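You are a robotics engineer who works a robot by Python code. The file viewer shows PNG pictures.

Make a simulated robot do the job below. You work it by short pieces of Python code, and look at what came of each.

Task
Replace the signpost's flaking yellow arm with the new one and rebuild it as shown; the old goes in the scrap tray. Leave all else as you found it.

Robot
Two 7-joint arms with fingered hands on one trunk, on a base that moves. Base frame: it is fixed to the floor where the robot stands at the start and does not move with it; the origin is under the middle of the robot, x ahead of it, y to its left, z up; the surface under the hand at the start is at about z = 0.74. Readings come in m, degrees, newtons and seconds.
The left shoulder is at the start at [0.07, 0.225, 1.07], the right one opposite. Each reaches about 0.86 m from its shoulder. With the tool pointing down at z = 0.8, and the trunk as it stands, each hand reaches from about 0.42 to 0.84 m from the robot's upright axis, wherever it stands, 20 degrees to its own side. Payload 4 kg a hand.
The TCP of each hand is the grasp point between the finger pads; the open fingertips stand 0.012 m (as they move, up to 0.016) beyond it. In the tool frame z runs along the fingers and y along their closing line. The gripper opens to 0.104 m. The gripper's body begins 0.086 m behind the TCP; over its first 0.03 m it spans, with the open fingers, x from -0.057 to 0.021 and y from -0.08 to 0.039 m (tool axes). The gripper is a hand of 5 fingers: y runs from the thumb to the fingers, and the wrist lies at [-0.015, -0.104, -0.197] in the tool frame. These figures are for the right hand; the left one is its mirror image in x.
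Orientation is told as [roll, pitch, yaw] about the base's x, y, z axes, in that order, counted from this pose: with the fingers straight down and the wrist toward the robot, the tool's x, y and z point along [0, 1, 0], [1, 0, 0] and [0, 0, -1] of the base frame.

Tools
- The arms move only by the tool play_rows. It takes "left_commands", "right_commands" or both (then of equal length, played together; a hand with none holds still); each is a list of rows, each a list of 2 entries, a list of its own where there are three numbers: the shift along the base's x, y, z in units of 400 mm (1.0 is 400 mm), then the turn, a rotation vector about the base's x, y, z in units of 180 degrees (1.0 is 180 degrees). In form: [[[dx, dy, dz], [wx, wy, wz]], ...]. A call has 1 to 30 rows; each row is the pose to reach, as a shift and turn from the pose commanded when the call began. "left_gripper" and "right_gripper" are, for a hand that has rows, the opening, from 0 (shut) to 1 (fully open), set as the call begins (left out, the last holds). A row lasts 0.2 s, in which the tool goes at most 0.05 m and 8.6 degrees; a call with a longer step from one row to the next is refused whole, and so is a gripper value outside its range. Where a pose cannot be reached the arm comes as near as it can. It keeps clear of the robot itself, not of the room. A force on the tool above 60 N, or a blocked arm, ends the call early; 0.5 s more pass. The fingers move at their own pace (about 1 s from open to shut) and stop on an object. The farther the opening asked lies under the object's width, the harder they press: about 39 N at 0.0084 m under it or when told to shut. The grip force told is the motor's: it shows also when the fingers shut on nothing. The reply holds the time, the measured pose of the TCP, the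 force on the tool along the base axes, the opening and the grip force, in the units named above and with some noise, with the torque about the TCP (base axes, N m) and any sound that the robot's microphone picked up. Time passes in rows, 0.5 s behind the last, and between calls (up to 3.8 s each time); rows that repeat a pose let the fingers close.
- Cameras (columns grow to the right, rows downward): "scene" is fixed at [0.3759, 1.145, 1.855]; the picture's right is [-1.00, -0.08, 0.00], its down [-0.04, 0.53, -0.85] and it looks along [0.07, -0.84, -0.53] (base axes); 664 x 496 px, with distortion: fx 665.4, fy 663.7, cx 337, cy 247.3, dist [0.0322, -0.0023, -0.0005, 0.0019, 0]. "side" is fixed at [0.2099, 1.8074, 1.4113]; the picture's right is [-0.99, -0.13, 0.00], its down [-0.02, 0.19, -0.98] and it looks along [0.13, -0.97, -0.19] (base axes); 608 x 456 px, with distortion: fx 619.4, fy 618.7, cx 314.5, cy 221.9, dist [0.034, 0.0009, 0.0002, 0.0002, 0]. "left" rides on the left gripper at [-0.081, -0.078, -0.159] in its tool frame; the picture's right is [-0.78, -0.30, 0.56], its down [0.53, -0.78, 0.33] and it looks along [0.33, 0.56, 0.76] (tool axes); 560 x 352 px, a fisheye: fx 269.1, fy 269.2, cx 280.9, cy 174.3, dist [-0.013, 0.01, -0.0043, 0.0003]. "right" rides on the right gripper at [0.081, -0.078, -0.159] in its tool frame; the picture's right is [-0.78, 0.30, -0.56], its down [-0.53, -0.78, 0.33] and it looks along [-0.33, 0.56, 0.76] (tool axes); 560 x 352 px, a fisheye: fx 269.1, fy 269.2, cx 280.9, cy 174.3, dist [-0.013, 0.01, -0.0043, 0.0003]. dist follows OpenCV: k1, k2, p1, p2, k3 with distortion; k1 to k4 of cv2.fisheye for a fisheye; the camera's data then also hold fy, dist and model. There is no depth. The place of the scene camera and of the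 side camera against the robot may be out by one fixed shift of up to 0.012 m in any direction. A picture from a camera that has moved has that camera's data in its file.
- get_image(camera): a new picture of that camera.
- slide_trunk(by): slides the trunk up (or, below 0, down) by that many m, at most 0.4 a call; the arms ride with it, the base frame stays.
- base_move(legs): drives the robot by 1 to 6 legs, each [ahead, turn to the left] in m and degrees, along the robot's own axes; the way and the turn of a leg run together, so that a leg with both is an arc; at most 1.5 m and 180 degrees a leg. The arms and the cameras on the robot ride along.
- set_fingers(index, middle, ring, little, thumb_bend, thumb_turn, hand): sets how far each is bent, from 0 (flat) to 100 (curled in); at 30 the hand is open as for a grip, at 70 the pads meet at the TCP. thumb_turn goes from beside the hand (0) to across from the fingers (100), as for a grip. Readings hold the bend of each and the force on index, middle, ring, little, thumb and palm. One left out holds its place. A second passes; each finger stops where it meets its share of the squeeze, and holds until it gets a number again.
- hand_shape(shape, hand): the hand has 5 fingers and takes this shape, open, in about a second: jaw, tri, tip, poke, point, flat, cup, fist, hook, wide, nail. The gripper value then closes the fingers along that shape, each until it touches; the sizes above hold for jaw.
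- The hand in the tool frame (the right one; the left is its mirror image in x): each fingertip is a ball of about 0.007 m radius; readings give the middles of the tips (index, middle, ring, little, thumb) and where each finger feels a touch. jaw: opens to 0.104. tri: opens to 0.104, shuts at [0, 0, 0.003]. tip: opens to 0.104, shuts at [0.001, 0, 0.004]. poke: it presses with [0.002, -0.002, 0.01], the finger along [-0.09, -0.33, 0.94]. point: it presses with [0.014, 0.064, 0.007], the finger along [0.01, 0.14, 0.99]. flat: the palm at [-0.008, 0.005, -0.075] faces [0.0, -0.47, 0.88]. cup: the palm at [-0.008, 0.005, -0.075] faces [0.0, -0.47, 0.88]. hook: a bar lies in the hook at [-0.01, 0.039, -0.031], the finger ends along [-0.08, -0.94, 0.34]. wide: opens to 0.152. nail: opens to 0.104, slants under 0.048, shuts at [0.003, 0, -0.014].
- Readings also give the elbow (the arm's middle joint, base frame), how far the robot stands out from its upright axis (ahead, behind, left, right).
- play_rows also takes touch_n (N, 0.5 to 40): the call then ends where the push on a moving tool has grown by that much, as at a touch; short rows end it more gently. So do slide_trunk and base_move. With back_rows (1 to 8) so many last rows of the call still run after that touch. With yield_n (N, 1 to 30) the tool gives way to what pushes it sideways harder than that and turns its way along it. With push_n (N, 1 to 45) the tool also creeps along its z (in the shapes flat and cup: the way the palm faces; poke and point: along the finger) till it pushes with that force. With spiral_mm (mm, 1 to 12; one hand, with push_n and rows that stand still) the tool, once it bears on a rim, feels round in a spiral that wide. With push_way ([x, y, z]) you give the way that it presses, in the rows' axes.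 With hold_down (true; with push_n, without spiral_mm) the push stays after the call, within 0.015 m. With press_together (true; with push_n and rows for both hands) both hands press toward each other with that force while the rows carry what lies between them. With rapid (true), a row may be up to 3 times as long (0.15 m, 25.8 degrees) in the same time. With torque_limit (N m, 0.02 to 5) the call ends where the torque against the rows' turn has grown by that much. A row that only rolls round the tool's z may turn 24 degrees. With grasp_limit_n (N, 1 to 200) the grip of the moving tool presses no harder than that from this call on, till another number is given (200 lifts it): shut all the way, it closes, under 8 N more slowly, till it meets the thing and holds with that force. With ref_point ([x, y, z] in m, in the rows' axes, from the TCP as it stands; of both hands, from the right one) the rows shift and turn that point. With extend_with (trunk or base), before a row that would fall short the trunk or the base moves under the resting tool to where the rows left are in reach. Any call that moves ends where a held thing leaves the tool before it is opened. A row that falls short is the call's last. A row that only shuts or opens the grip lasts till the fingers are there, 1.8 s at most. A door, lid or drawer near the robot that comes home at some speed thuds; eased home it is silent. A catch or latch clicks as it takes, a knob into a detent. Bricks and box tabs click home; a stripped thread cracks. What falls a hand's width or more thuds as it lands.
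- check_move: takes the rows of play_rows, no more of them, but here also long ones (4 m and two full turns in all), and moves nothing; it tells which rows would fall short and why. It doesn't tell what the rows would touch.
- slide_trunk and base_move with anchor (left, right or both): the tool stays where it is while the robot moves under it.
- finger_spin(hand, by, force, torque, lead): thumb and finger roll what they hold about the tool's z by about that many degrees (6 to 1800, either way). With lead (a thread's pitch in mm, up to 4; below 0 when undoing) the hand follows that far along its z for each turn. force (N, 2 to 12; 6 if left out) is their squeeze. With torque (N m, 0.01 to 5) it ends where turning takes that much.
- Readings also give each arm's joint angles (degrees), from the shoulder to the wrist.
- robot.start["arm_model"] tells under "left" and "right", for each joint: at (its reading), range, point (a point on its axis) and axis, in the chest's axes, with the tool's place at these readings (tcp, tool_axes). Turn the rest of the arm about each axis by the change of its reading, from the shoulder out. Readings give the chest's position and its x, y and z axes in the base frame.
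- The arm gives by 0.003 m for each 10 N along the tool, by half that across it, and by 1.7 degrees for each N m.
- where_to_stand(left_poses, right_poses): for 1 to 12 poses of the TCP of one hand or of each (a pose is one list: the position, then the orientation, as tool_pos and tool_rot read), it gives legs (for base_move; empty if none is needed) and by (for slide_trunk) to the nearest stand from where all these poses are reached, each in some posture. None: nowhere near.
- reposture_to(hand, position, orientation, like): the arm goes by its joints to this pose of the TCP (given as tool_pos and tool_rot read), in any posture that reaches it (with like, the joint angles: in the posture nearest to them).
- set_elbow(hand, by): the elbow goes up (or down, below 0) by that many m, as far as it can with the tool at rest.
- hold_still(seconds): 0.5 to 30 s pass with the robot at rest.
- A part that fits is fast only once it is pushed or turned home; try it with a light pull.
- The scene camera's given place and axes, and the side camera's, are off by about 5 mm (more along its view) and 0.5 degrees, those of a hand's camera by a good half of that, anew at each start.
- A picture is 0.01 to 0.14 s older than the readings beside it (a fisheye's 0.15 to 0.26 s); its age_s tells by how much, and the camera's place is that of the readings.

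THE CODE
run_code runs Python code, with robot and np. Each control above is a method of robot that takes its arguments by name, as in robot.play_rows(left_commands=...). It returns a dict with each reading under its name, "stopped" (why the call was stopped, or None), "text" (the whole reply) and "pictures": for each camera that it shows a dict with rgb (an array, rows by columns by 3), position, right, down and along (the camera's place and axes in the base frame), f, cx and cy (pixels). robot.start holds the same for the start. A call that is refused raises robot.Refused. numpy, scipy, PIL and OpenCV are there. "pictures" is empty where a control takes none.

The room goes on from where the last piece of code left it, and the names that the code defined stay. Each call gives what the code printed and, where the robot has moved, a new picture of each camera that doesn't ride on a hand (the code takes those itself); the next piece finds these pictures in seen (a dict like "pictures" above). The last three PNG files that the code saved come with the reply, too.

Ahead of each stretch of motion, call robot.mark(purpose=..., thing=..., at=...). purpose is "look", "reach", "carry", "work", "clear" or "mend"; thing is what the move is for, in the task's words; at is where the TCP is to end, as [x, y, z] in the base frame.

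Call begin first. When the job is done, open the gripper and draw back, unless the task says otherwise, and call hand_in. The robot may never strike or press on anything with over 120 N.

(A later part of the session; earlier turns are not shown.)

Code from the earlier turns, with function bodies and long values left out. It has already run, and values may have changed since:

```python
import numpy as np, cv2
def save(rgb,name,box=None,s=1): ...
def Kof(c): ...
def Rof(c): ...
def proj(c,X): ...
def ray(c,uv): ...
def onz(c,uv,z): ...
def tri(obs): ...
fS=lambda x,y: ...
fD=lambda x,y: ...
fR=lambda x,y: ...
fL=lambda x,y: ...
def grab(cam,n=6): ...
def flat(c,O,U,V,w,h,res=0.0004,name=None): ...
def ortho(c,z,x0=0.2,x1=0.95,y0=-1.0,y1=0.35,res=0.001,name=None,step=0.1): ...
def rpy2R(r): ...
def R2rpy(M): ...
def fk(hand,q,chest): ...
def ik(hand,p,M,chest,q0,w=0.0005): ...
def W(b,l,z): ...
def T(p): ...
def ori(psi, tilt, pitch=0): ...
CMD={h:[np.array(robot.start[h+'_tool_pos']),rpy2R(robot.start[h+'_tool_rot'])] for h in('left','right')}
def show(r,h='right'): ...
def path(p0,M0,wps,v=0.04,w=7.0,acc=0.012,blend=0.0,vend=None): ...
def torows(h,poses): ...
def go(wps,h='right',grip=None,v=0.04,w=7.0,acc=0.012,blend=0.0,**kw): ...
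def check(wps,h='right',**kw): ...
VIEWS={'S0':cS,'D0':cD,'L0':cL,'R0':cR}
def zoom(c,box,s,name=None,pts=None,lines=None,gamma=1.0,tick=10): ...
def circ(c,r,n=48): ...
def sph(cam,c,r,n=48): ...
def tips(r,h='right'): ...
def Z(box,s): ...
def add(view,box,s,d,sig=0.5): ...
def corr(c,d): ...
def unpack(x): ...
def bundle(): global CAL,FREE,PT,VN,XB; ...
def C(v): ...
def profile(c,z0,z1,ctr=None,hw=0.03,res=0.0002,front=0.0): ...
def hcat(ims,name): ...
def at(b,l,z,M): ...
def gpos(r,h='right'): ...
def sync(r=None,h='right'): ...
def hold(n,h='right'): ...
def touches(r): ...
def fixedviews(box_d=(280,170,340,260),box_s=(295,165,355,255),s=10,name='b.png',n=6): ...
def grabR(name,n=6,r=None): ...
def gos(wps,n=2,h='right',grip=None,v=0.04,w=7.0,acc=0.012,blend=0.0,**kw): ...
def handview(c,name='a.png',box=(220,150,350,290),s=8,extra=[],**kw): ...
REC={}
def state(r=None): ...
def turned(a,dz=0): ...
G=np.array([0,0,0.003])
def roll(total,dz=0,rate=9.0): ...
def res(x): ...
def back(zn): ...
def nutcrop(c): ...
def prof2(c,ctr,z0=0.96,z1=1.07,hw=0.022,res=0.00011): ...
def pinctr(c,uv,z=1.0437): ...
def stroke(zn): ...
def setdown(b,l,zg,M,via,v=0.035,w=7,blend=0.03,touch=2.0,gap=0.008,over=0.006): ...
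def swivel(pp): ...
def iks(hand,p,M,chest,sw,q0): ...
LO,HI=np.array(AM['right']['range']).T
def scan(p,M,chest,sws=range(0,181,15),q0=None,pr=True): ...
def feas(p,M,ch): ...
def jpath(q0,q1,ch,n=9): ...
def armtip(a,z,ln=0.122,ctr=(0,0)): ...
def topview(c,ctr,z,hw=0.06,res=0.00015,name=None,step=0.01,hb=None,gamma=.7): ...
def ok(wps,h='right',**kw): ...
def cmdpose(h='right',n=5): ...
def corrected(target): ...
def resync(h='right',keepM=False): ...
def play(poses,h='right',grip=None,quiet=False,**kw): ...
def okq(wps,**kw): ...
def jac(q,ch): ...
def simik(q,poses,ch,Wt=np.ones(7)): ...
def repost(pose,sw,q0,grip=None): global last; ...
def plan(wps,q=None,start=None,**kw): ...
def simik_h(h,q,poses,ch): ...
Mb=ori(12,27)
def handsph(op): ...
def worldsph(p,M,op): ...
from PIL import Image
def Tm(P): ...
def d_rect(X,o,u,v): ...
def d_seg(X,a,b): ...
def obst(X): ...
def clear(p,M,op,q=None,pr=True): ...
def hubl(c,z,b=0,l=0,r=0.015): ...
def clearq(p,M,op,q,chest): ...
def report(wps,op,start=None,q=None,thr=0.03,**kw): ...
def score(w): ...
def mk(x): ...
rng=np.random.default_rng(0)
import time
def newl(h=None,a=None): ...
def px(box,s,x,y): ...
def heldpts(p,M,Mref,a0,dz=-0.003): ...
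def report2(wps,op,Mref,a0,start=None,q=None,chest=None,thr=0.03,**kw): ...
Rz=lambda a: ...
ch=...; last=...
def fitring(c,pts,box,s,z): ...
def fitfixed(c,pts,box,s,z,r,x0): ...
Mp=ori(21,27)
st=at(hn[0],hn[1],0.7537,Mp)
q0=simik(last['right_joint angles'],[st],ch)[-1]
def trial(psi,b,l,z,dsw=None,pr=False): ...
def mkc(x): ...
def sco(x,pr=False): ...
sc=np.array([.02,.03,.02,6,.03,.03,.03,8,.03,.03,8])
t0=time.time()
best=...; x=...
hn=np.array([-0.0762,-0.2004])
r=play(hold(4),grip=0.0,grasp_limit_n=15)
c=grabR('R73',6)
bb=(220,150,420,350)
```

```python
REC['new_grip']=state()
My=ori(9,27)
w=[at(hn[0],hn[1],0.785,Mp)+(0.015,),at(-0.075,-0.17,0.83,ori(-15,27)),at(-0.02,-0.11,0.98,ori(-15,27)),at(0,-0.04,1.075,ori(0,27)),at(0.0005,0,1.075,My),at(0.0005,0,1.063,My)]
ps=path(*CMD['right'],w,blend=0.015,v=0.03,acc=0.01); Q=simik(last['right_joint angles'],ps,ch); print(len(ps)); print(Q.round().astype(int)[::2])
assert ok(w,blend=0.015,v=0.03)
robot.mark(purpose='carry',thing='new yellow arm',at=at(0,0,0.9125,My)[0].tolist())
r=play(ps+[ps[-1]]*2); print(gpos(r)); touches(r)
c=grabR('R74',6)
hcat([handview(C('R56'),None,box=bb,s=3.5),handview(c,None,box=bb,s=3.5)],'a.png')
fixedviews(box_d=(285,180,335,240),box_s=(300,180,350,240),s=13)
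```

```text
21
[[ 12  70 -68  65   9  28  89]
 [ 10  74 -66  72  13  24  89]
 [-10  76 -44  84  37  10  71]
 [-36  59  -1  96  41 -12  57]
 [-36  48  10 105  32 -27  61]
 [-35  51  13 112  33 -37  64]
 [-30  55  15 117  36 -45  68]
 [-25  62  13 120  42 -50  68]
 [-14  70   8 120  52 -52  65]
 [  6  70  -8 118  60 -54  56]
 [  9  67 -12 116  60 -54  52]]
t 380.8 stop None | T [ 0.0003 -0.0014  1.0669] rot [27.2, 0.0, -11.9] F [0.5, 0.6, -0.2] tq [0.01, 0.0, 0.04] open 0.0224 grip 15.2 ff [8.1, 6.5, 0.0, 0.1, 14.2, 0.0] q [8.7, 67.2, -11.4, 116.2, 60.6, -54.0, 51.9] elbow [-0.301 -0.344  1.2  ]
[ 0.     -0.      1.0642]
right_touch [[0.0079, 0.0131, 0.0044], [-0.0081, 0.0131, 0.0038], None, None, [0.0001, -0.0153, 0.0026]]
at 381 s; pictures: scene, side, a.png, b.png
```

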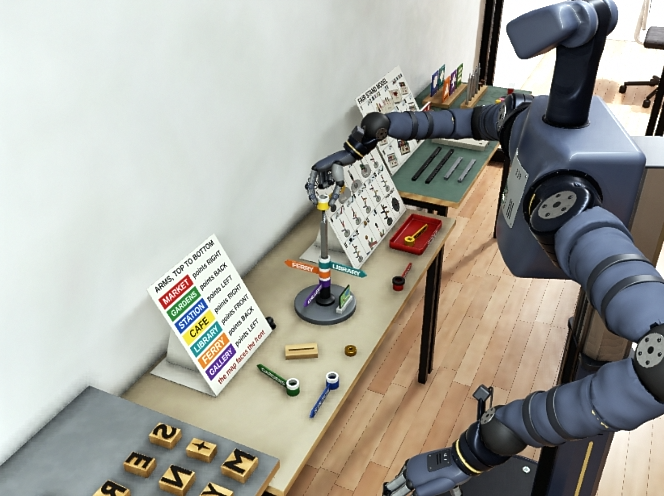

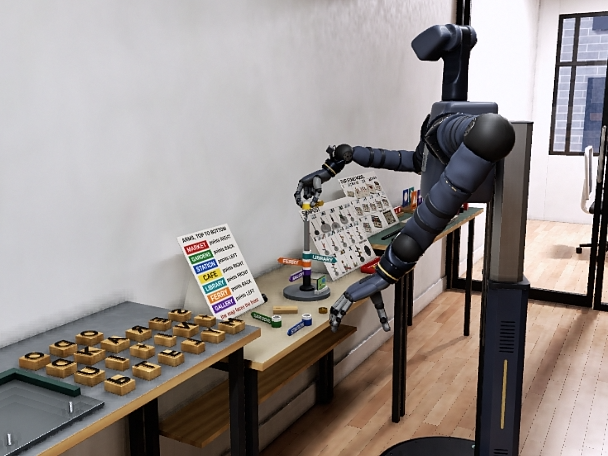

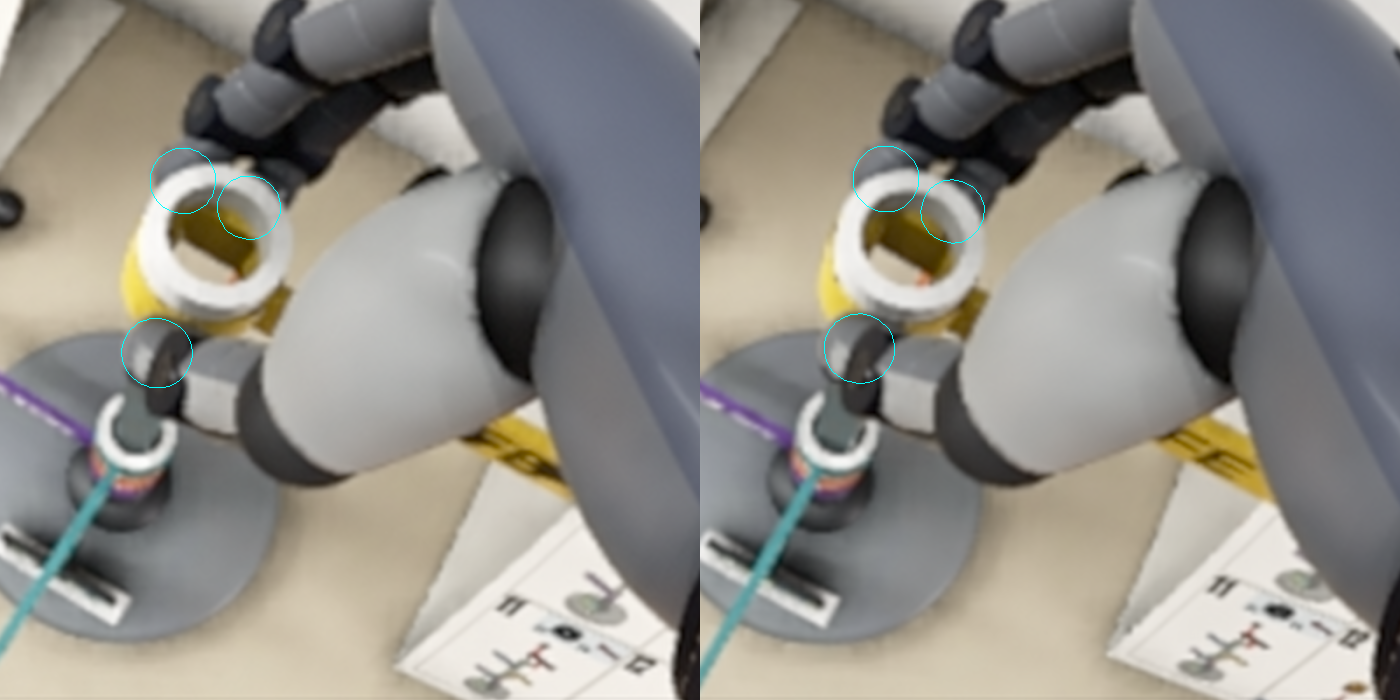

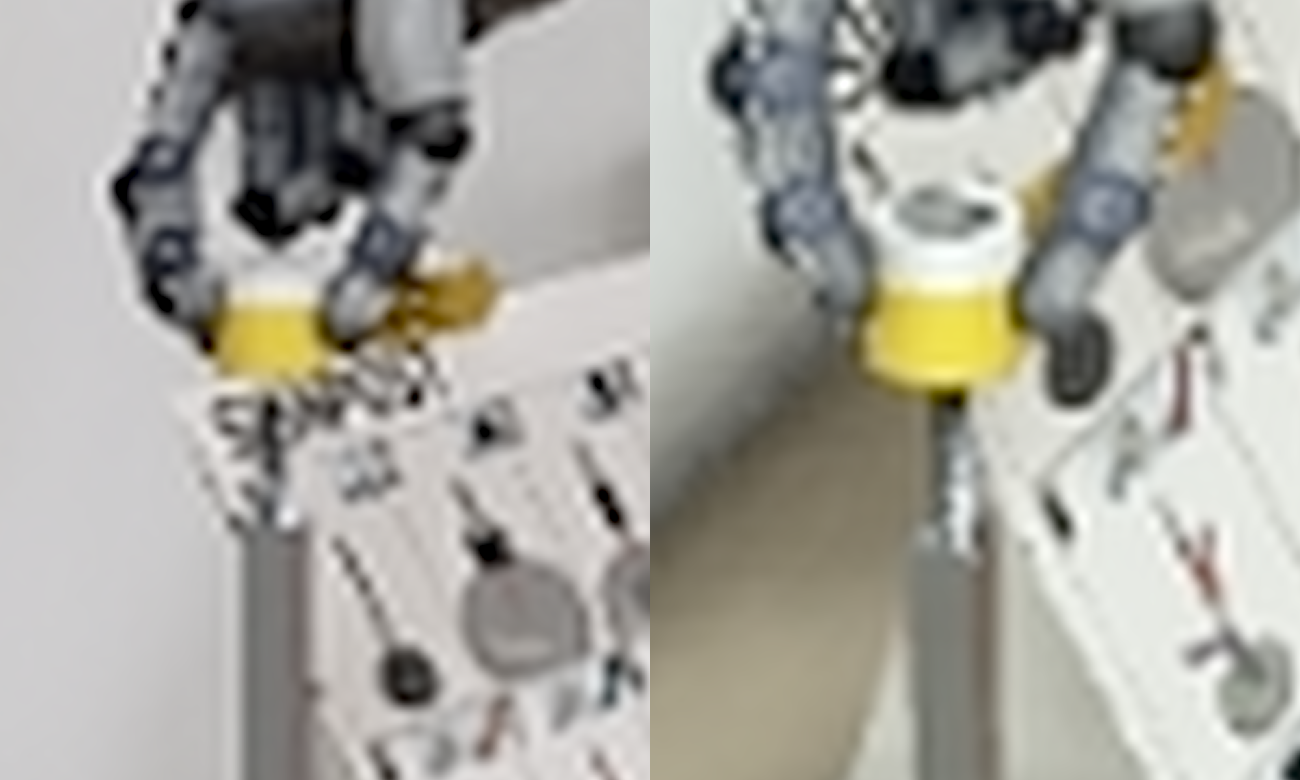

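```python
r=go([at(0.0005,-0.0007,1.055,Mb),at(0.0005,-0.0007,0.9975,Mb)],v=0.005,acc=0.004,touch_n=3.5); touches(r); print(gpos(r))
c=grabR('R75',6)
hcat([handview(C('R55'),None,box=bb,s=3.5),handview(c,None,box=bb,s=3.5)],'a.png')
fixedviews(box_d=(285,190,335,250),box_s=(300,190,350,250),s=13)
```

```text
t 384.1 stop stopped in row 14 (right hand): the force on the tool changed by as much as was asked; the commanded pose now lies on the row's line, as far along as the tool got | T [ 0.0004 -0.0022  1.006 ] rot [26.9, 0.0, -9.1] F [0.7, 1.3, -0.9] tq [-0.02, 0.0, -0.03] open 0.0225 grip 15.1 ff [8.2, 6.2, 0.0, 0.0, 14.3, 0.0] q [5.4, 63.3, -14.8, 110.7, 59.2, -47.1, 44.4] elbow [-0.307 -0.335  1.171]
right_touch [[0.0082, 0.0128, 0.0041], [-0.0078, 0.0133, 0.0039], None, None, [0.0005, -0.0161, 0.0019]]
[ 0.0002 -0.0008  1.0033]
at 384 s; pictures: scene, side, a.png, b.png
```

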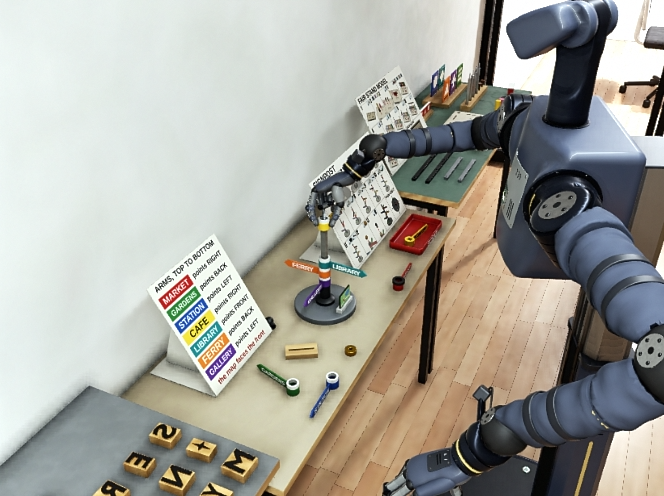

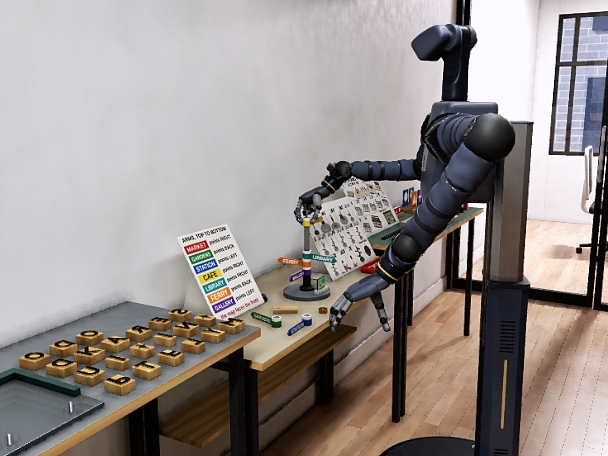

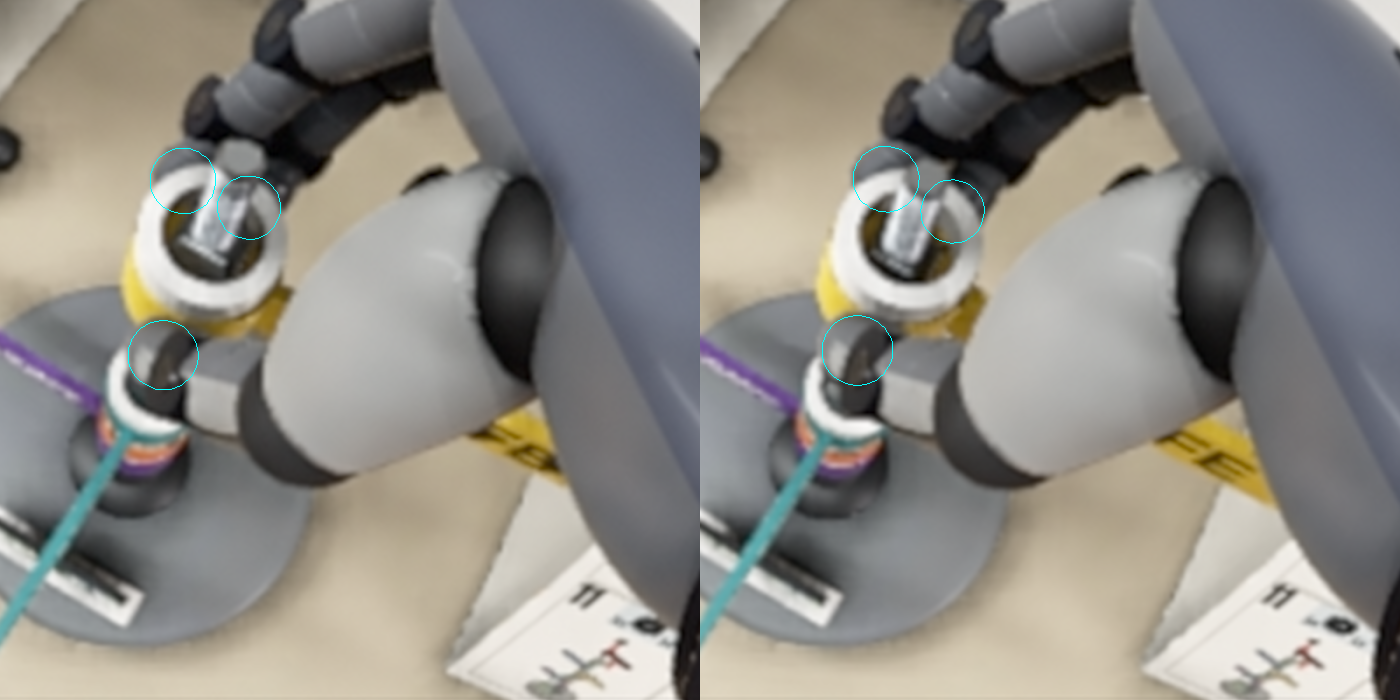

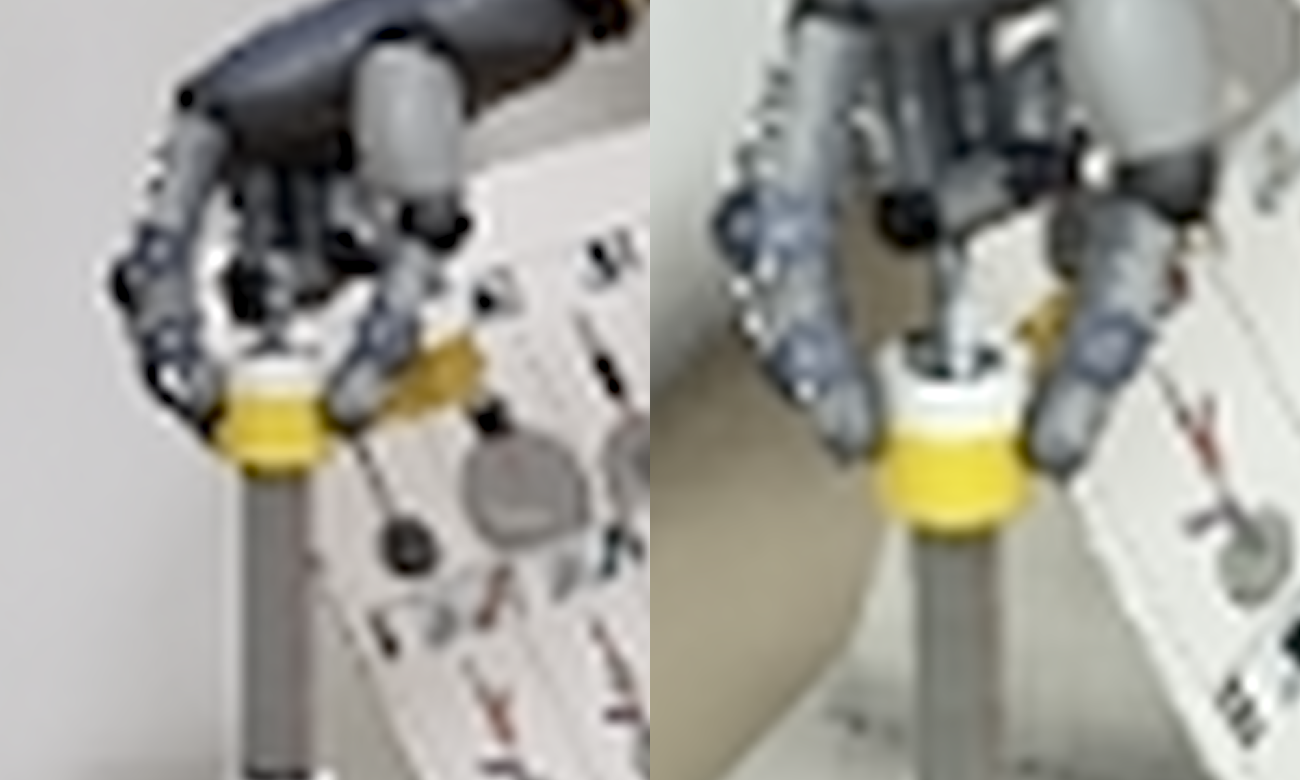

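```python
r=go([at(0.0005,-0.0001,0.995,Mb),at(0.0008,0.0,0.918,Mb),at(0.0008,0.0,0.909,Mb)+(0.002,)],v=0.005,acc=0.004,touch_n=4); touches(r); print(gpos(r))
c=grabR('R76',6)
hcat([handview(C('R54'),None,box=bb,s=3.5),handview(c,None,box=bb,s=3.5)],'a.png')
fixedviews(box_d=(275,200,345,290),box_s=(290,200,360,290),s=9)
```

```text
t 389.3 stop stopped in row 23 (right hand): the force on the tool changed by as much as was asked; the commanded pose now lies on the row's line, as far along as the tool got | T [ 0.0004 -0.0006  0.9168] rot [26.9, -0.1, -9.1] F [0.8, 0.6, 1.5] tq [0.01, 0.03, -0.02] open 0.0225 grip 14.9 ff [7.7, 7.3, 0.0, 0.1, 14.2, 0.0] q [3.3, 55.4, -20.2, 100.7, 54.7, -38.5, 37.7] elbow [-0.319 -0.313  1.135]
right_touch [[0.0083, 0.0117, 0.0026], [-0.0072, 0.0134, 0.0034], None, None, [-0.0005, -0.0153, 0.002]]
[0.0001 0.0007 0.9141]
at 389 s; pictures: scene, side, a.png, b.png
```

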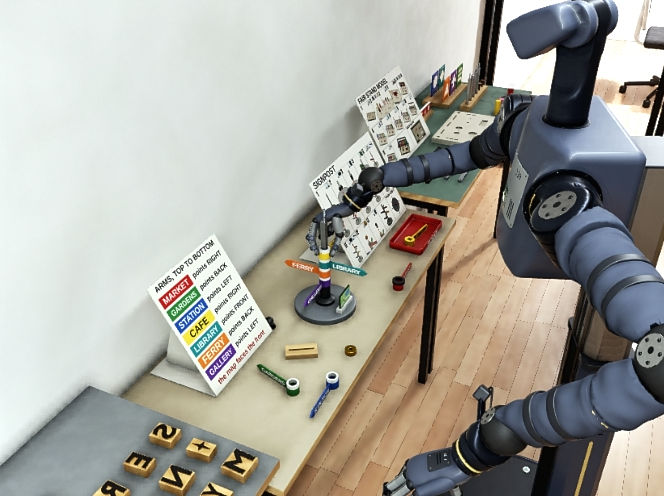

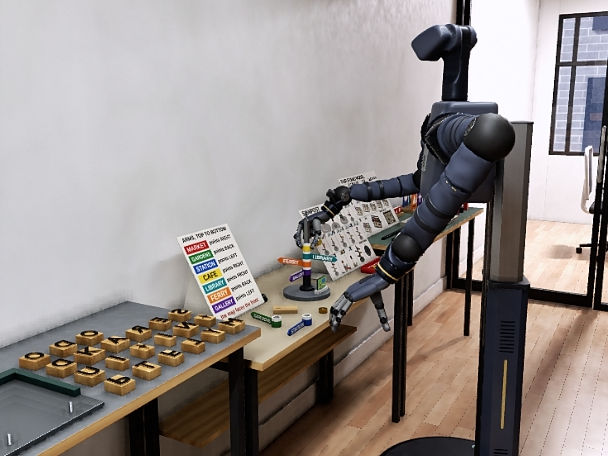

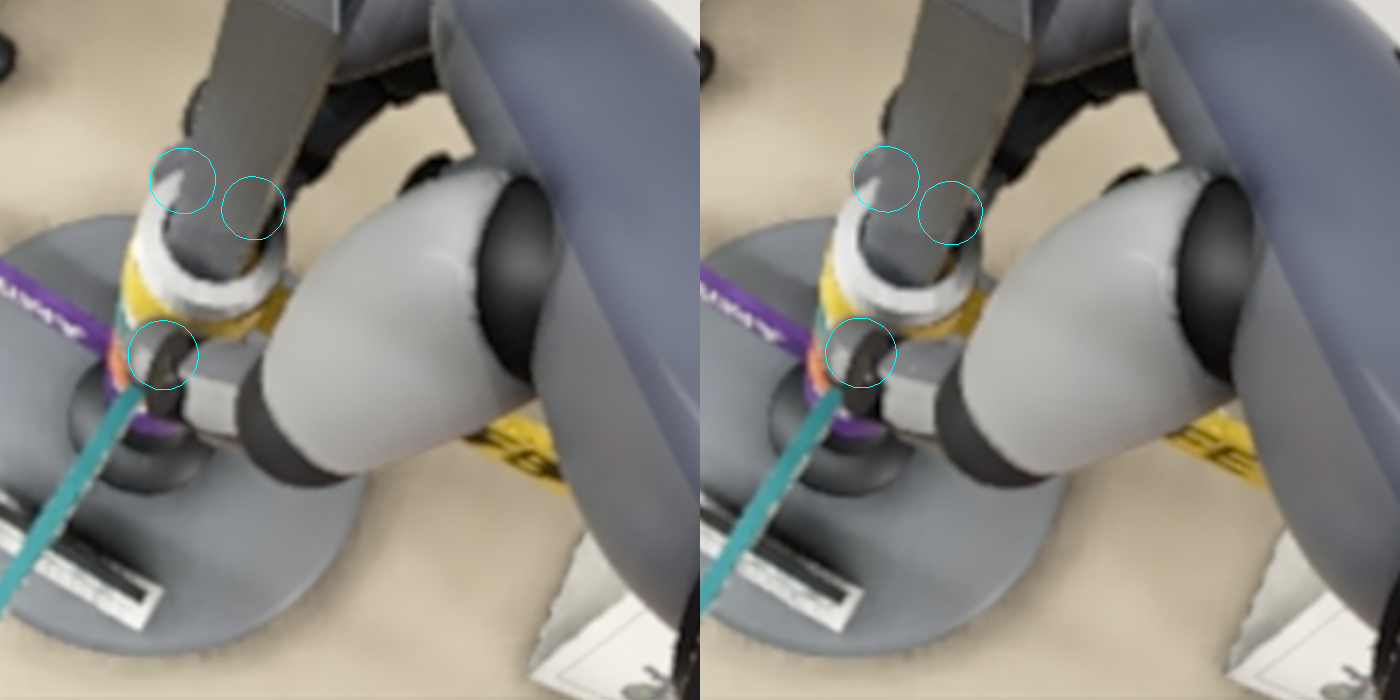

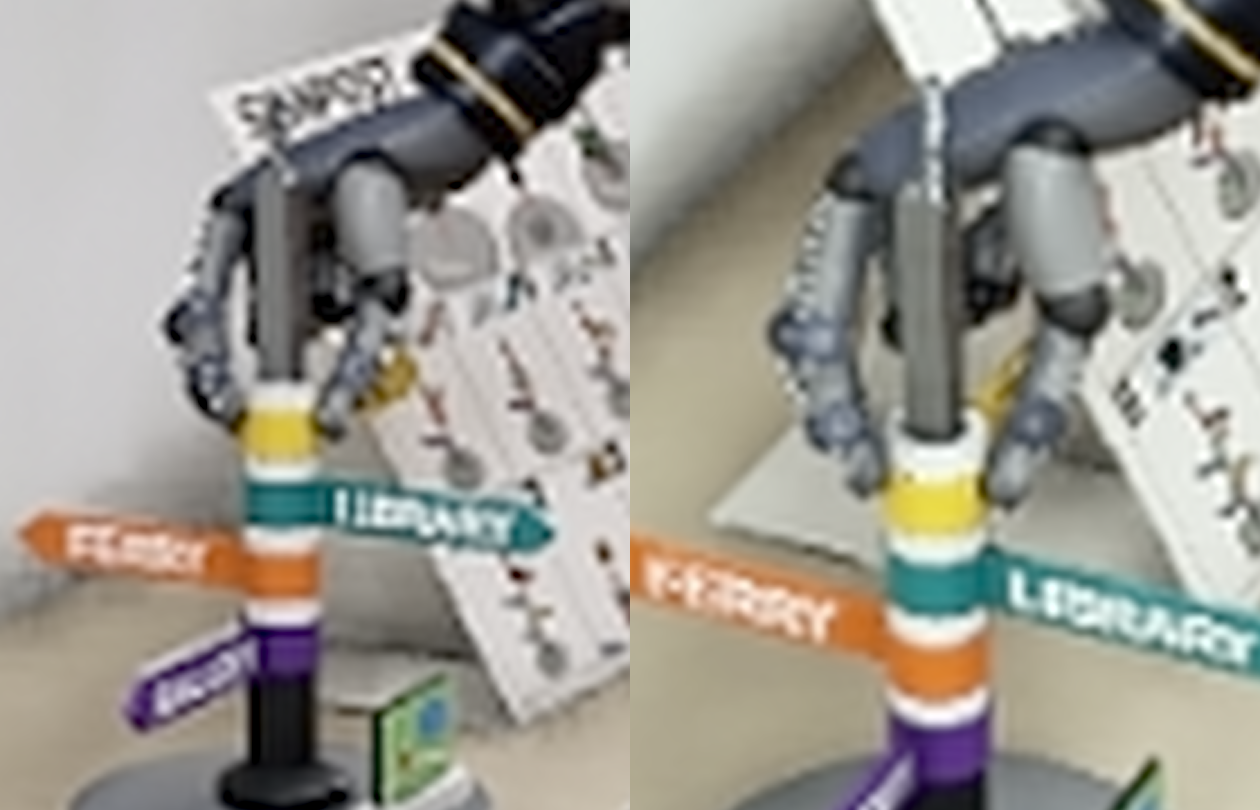

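```python
ON=['purple','orange','teal','yellow']
bg=REC['blueG']
w=[at(0,0,1.04,Mb)+(0.03,),at(0,0,1.085,Mb),at(-0.07,0.09,1.06,Mb),at(bg[0],bg[1],0.81,Mb),at(bg[0],bg[1],0.775,Mb)]
Q=plan(w,blend=0.02); assert ok(w,blend=0.02)
robot.mark(purpose='clear',thing='new yellow arm',at=W(0,0,1.085).tolist())
r=play(hold(2),grip=0.45)
robot.mark(purpose='reach',thing='blue arm',at=at(*bg,Mb)[0].tolist())
r=gos(w,n=2,blend=0.02); print(gpos(r))
c=grabR('R77',6)
handview(c,'a.png',box=(160,130,380,330),s=5,extra=[circ(W(bg[0],bg[1],0.7405),.015),circ(W(bg[0],bg[1],0.769),.0145),circ(W(bg[0],bg[1],0.769),.0097)])
fixedviews(box_d=(275,200,345,290),box_s=(290,200,360,290),s=9)
```

```text
rows 20 margin [ 70.  39. 101.  15. 100.  48.  99.] q2max 68.0 end [  7.  16. -46.  88.  -6. -42.  73.] maxstep 7.0 err 0.0 sw -26
t 391.0 stop None | T [ 0.0007 -0.0005  0.9163] rot [27.1, 0.0, -9.1] F [-0.4, -0.2, 0.4] tq [0.04, 0.03, -0.01] open 0.0464 grip 0.2 ff [0.1, 0.0, 0.1, 0.1, 0.1, 0.1] q [3.3, 55.4, -20.2, 100.7, 54.8, -38.4, 37.6] elbow [-0.319 -0.313  1.135]
t 395.5 stop None | T [-0.1512  0.2667  0.779 ] rot [27.5, -0.1, -8.6] F [0.4, -0.2, 0.1] tq [-0.01, -0.04, -0.01] open 0.0466 grip 0.0 ff [0.1, 0.0, 0.0, 0.1, 0.0, 0.1] q [6.5, 16.0, -45.2, 88.6, -5.7, -41.0, 72.1] elbow [-0.37  -0.132  1.007]
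[-0.1515  0.2681  0.7763]
at 396 s; pictures: scene, side, a.png, b.png
```

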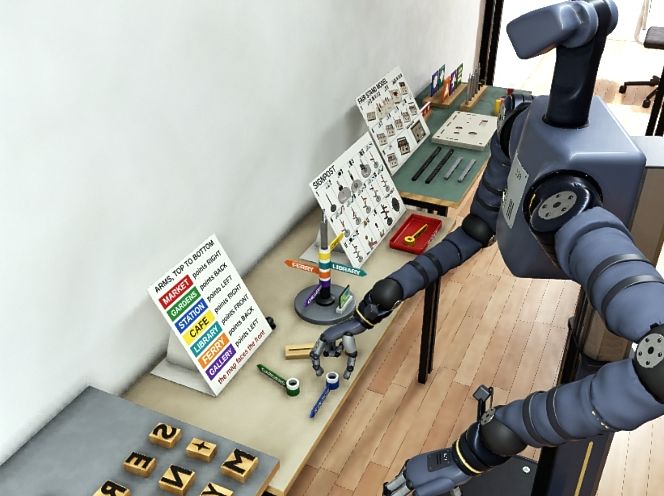

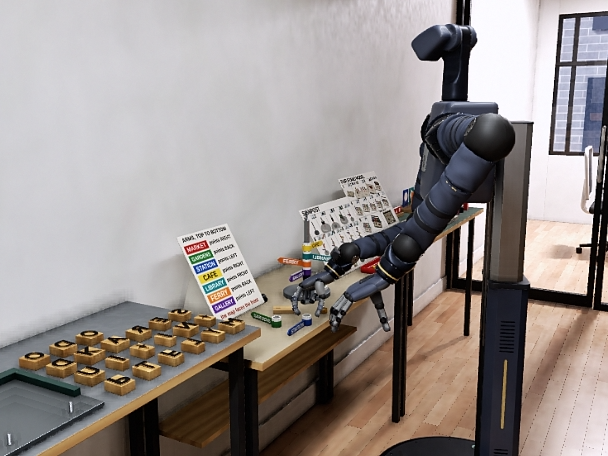

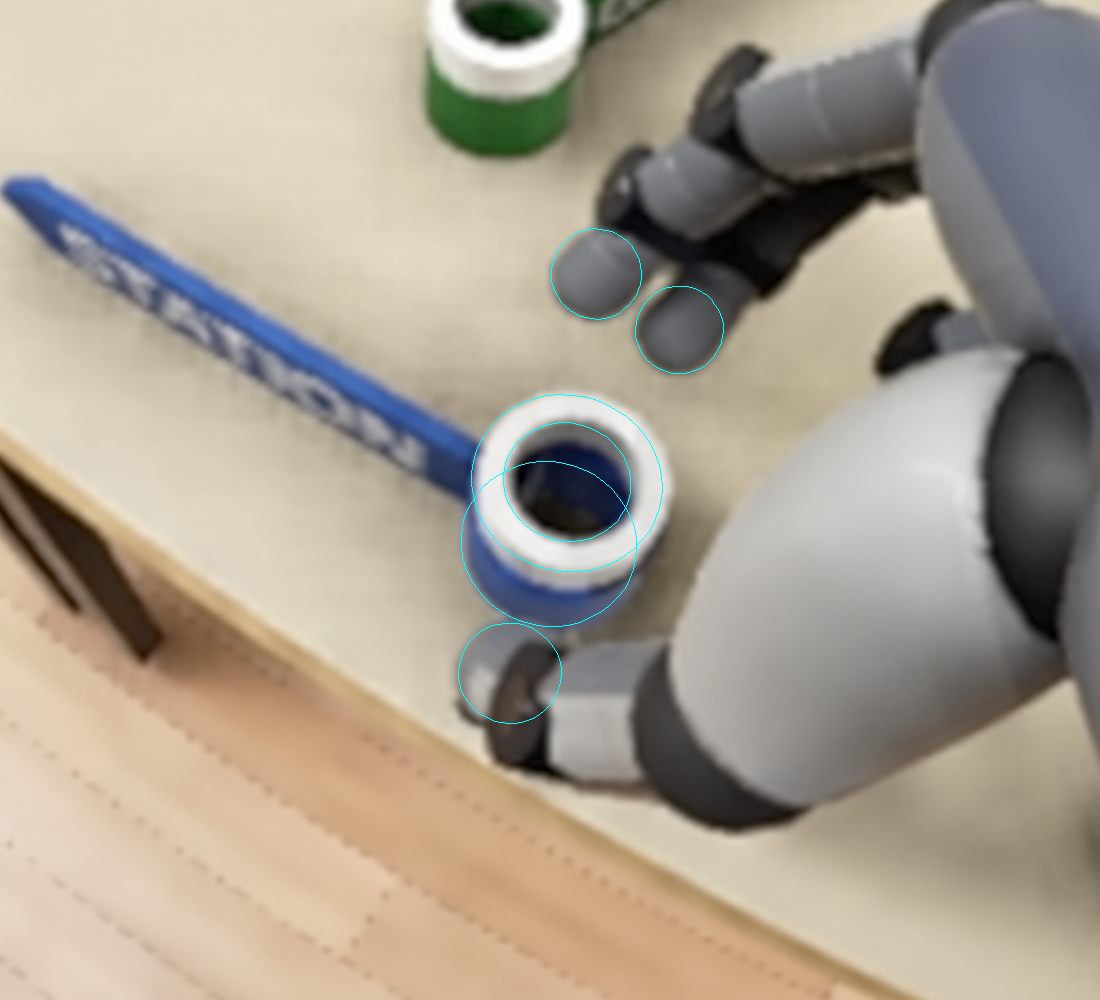

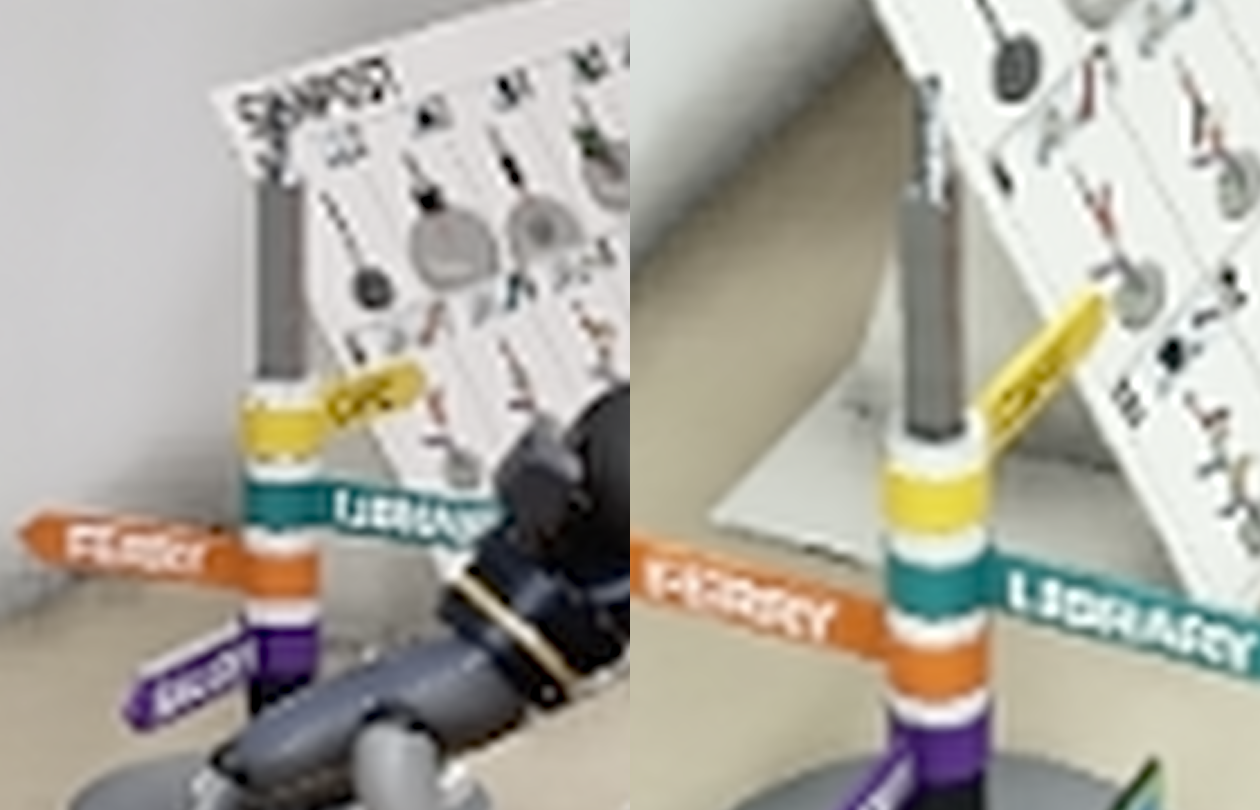

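```python
r=go([at(bg[0]+0.0005,bg[1]+0.0003,0.754,Mb)],v=0.008,acc=0.005,grip=0.40)
r=play(hold(4),grip=0.0,grasp_limit_n=15); touches(r); print(gpos(r),r['right_fingertips'])
grabR('R78',4)
ff=r['right_finger forces']
if min(ff[0],ff[1])>4 and 0.019<r['right_opening']<0.026:
    w=[at(bg[0],bg[1],0.80,Mb)+(0.02,),at(-0.07,0.10,1.05,Mb),at(-0.01,0.015,1.078,Mb),at(0.0005,0,1.078,Mb),at(0.0005,0,1.063,Mb)]
    Q=plan(w,blend=0.02,v=0.03); assert ok(w,blend=0.02,v=0.03)
    robot.mark(purpose='carry',thing='blue arm',at=at(0,0,0.941,Mb)[0].tolist())
    r=gos(w,n=2,blend=0.02,v=0.03,acc=0.01); touches(r); print(gpos(r))
c=grabR('R79',6)
for k in ('R49','R50','R51'): print(k,T(VIEWS[k]['tcp'][0]+VIEWS[k]['tcp'][1]@G).round(4))
b4=(150,130,350,330)
hcat([handview(C('R50'),None,box=b4,s=3.5),handview(c,None,box=b4,s=3.5)],'a.png')
fixedviews(box_d=(280,180,330,240),box_s=(295,180,345,240),s=13)
```

```text
t 396.6 stop None | T [-0.1491  0.2696  0.7561] rot [27.5, -0.1, -8.6] F [-0.2, 0.5, -0.6] tq [0.01, -0.01, -0.03] open 0.0401 grip 0.0 ff [0.0, 0.1, 0.1, 0.0, 0.0, 0.1] q [6.9, 14.3, -44.9, 83.2, -6.9, -37.0, 72.3] elbow [-0.372 -0.119  1.008]
t 398.6 stop None | T [-0.1493  0.2695  0.7563] rot [27.5, -0.1, -8.6] F [0.5, -0.1, -0.2] tq [0.0, 0.02, 0.01] open 0.0223 grip 15.0 ff [6.9, 8.9, 0.0, 0.0, 15.2, 0.1] q [6.8, 14.3, -44.9, 83.2, -6.9, -37.1, 72.3] elbow [-0.371 -0.12   1.006]
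right_touch [[0.0059, 0.0136, 0.0032], [-0.0083, 0.0134, 0.0039], None, None, [-0.0005, -0.0144, 0.0025]]
[-0.1496  0.2709  0.7536] [[0.0078, 0.0182, 0.0041], [-0.0095, 0.0192, 0.0048], [-0.0242, -0.0062, -0.0631], [-0.0356, -0.0081, -0.0683], [0.0, -0.0201, 0.0028]]
rows 19 margin [ 73.  38. 102.  16. 100.  48. 100.] q2max 67.0 end [ 10.  67. -12. 115.  64. -54.  47.] maxstep 6.0 err 0.0 sw -72
t 403.1 stop None | T [ 0.0013 -0.0009  1.065 ] rot [27.5, 0.0, -8.6] F [0.0, 0.3, 0.5] tq [-0.02, 0.02, -0.01] open 0.0215 grip 15.1 ff [5.3, 8.5, 0.0, 0.0, 13.9, 0.0] q [9.9, 67.9, -12.7, 114.5, 65.1, -52.3, 46.7] elbow [-0.296 -0.343  1.203]
right_touch [[0.0073, 0.0132, 0.003], [-0.0089, 0.0141, 0.0044], None, None, [-0.0011, -0.0147, 0.0032]]
[0.001  0.0005 1.0623]
R49 [0.0014 0.0001 0.942 ]
R50 [-0.     -0.0004  0.9406]
R51 [-0.0007  0.0007  1.0664]
at 403 s; pictures: scene, side, a.png, b.png
```

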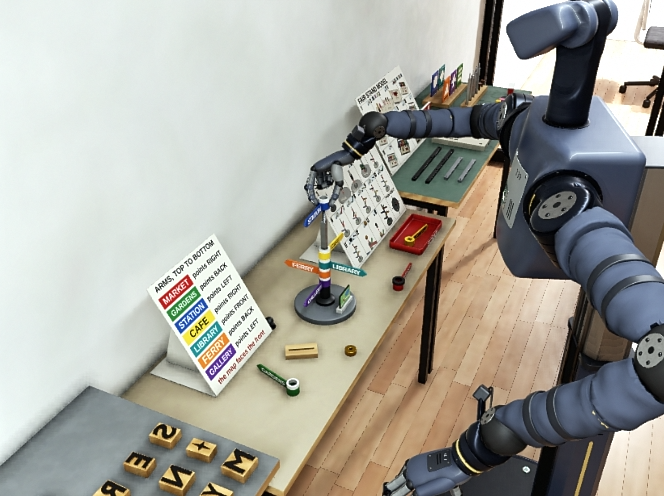

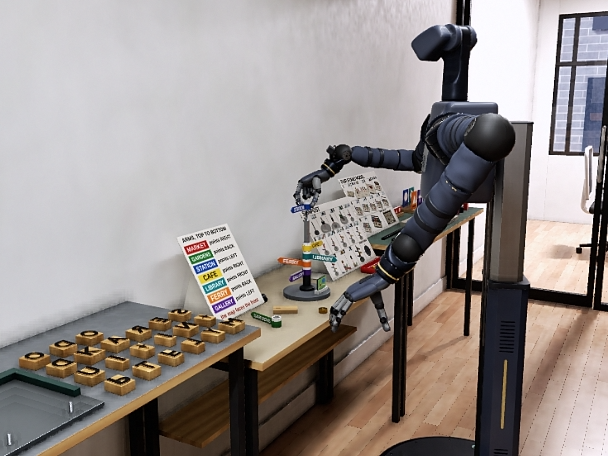

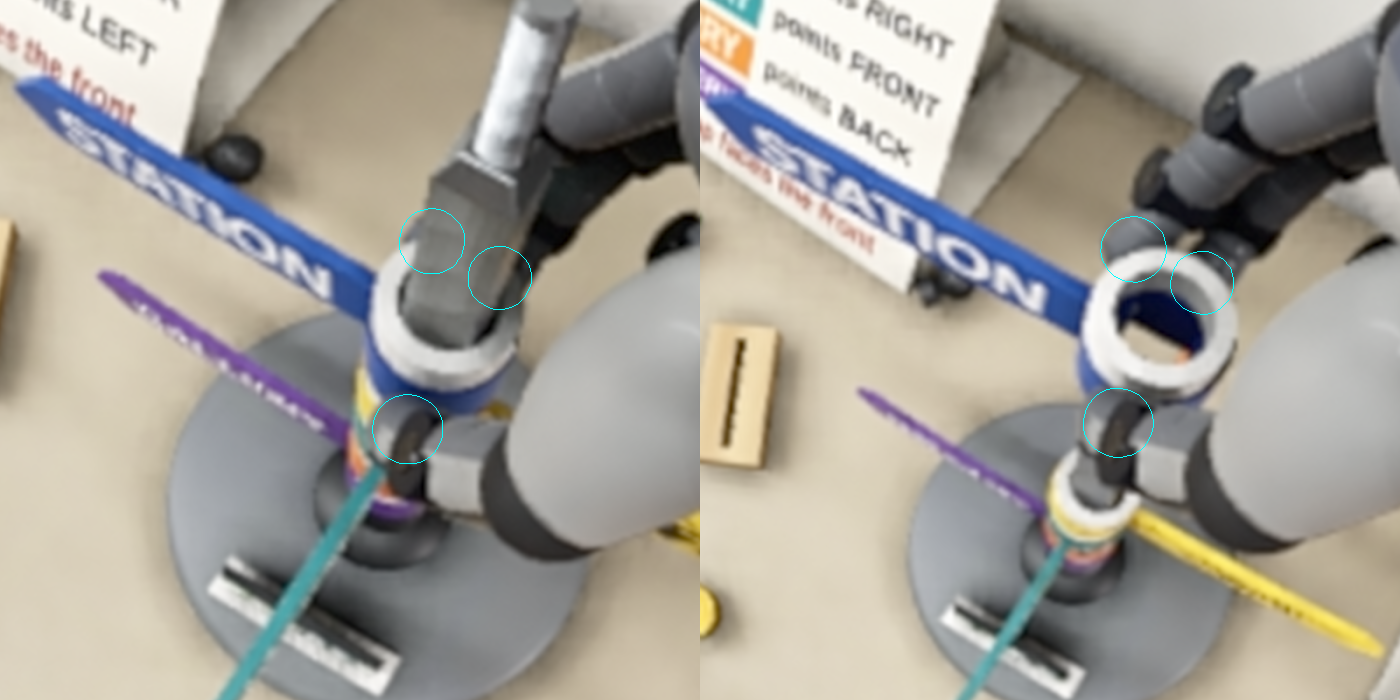

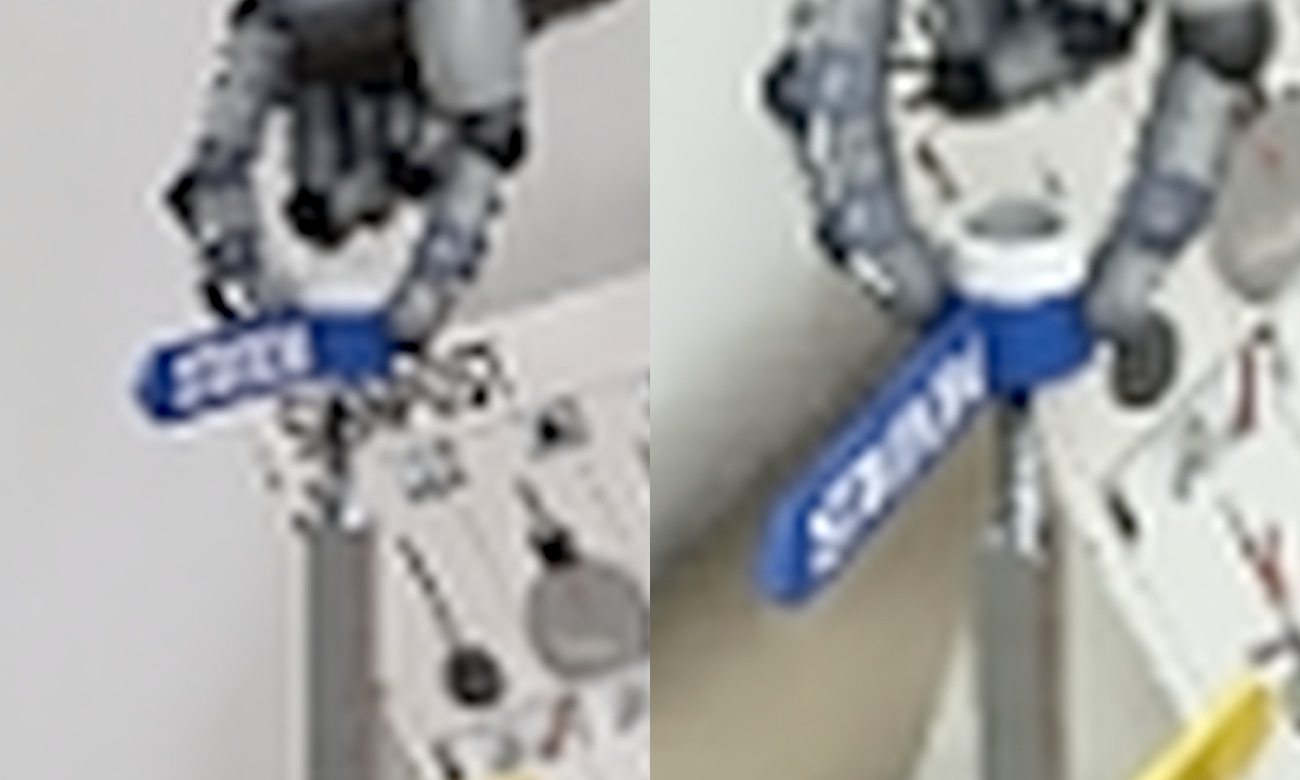

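```python
b5=(135,130,335,290)
def ov(c,a=90,dz=0,h=(0,0)):
    g_=T(c['tcp'][0]+c['tcp'][1]@G); z=g_[2]-0.0028
    return [circ(W(g_[0]+h[0],g_[1]+h[1],z+0.0185),.0145),circ(W(g_[0]+h[0],g_[1]+h[1],z+0.0185),.0097),np.linspace(W(g_[0],g_[1],z+.01),armtip(a,z+.01+dz,0.11,g_[:2]),6),np.linspace(W(g_[0],g_[1],z-.01),armtip(a,z-.01+dz,0.11,g_[:2]),6)]
I1=handview(C('R51'),None,box=b5,s=5,extra=ov(C('R51')));I2=handview(c,None,box=b5,s=5,extra=ov(c))
Image.fromarray(np.concatenate([np.array(I1),np.array(I2)],0)).save('a.png')
print(R2rpy(VIEWS['R51']['tcp'][1]),R2rpy(c['tcp'][1]))
hcat([zoom(C('Dn'),(280,180,330,240),13,gamma=.7,lines=ov(c)),zoom(C('Sn'),(295,180,345,240),13,gamma=.7,lines=ov(c))],'b.png')
```

```text
[27.2  0.6 -9. ] [27.5  0.  -8.6]
at 403 s; pictures: a.png, b.png
```

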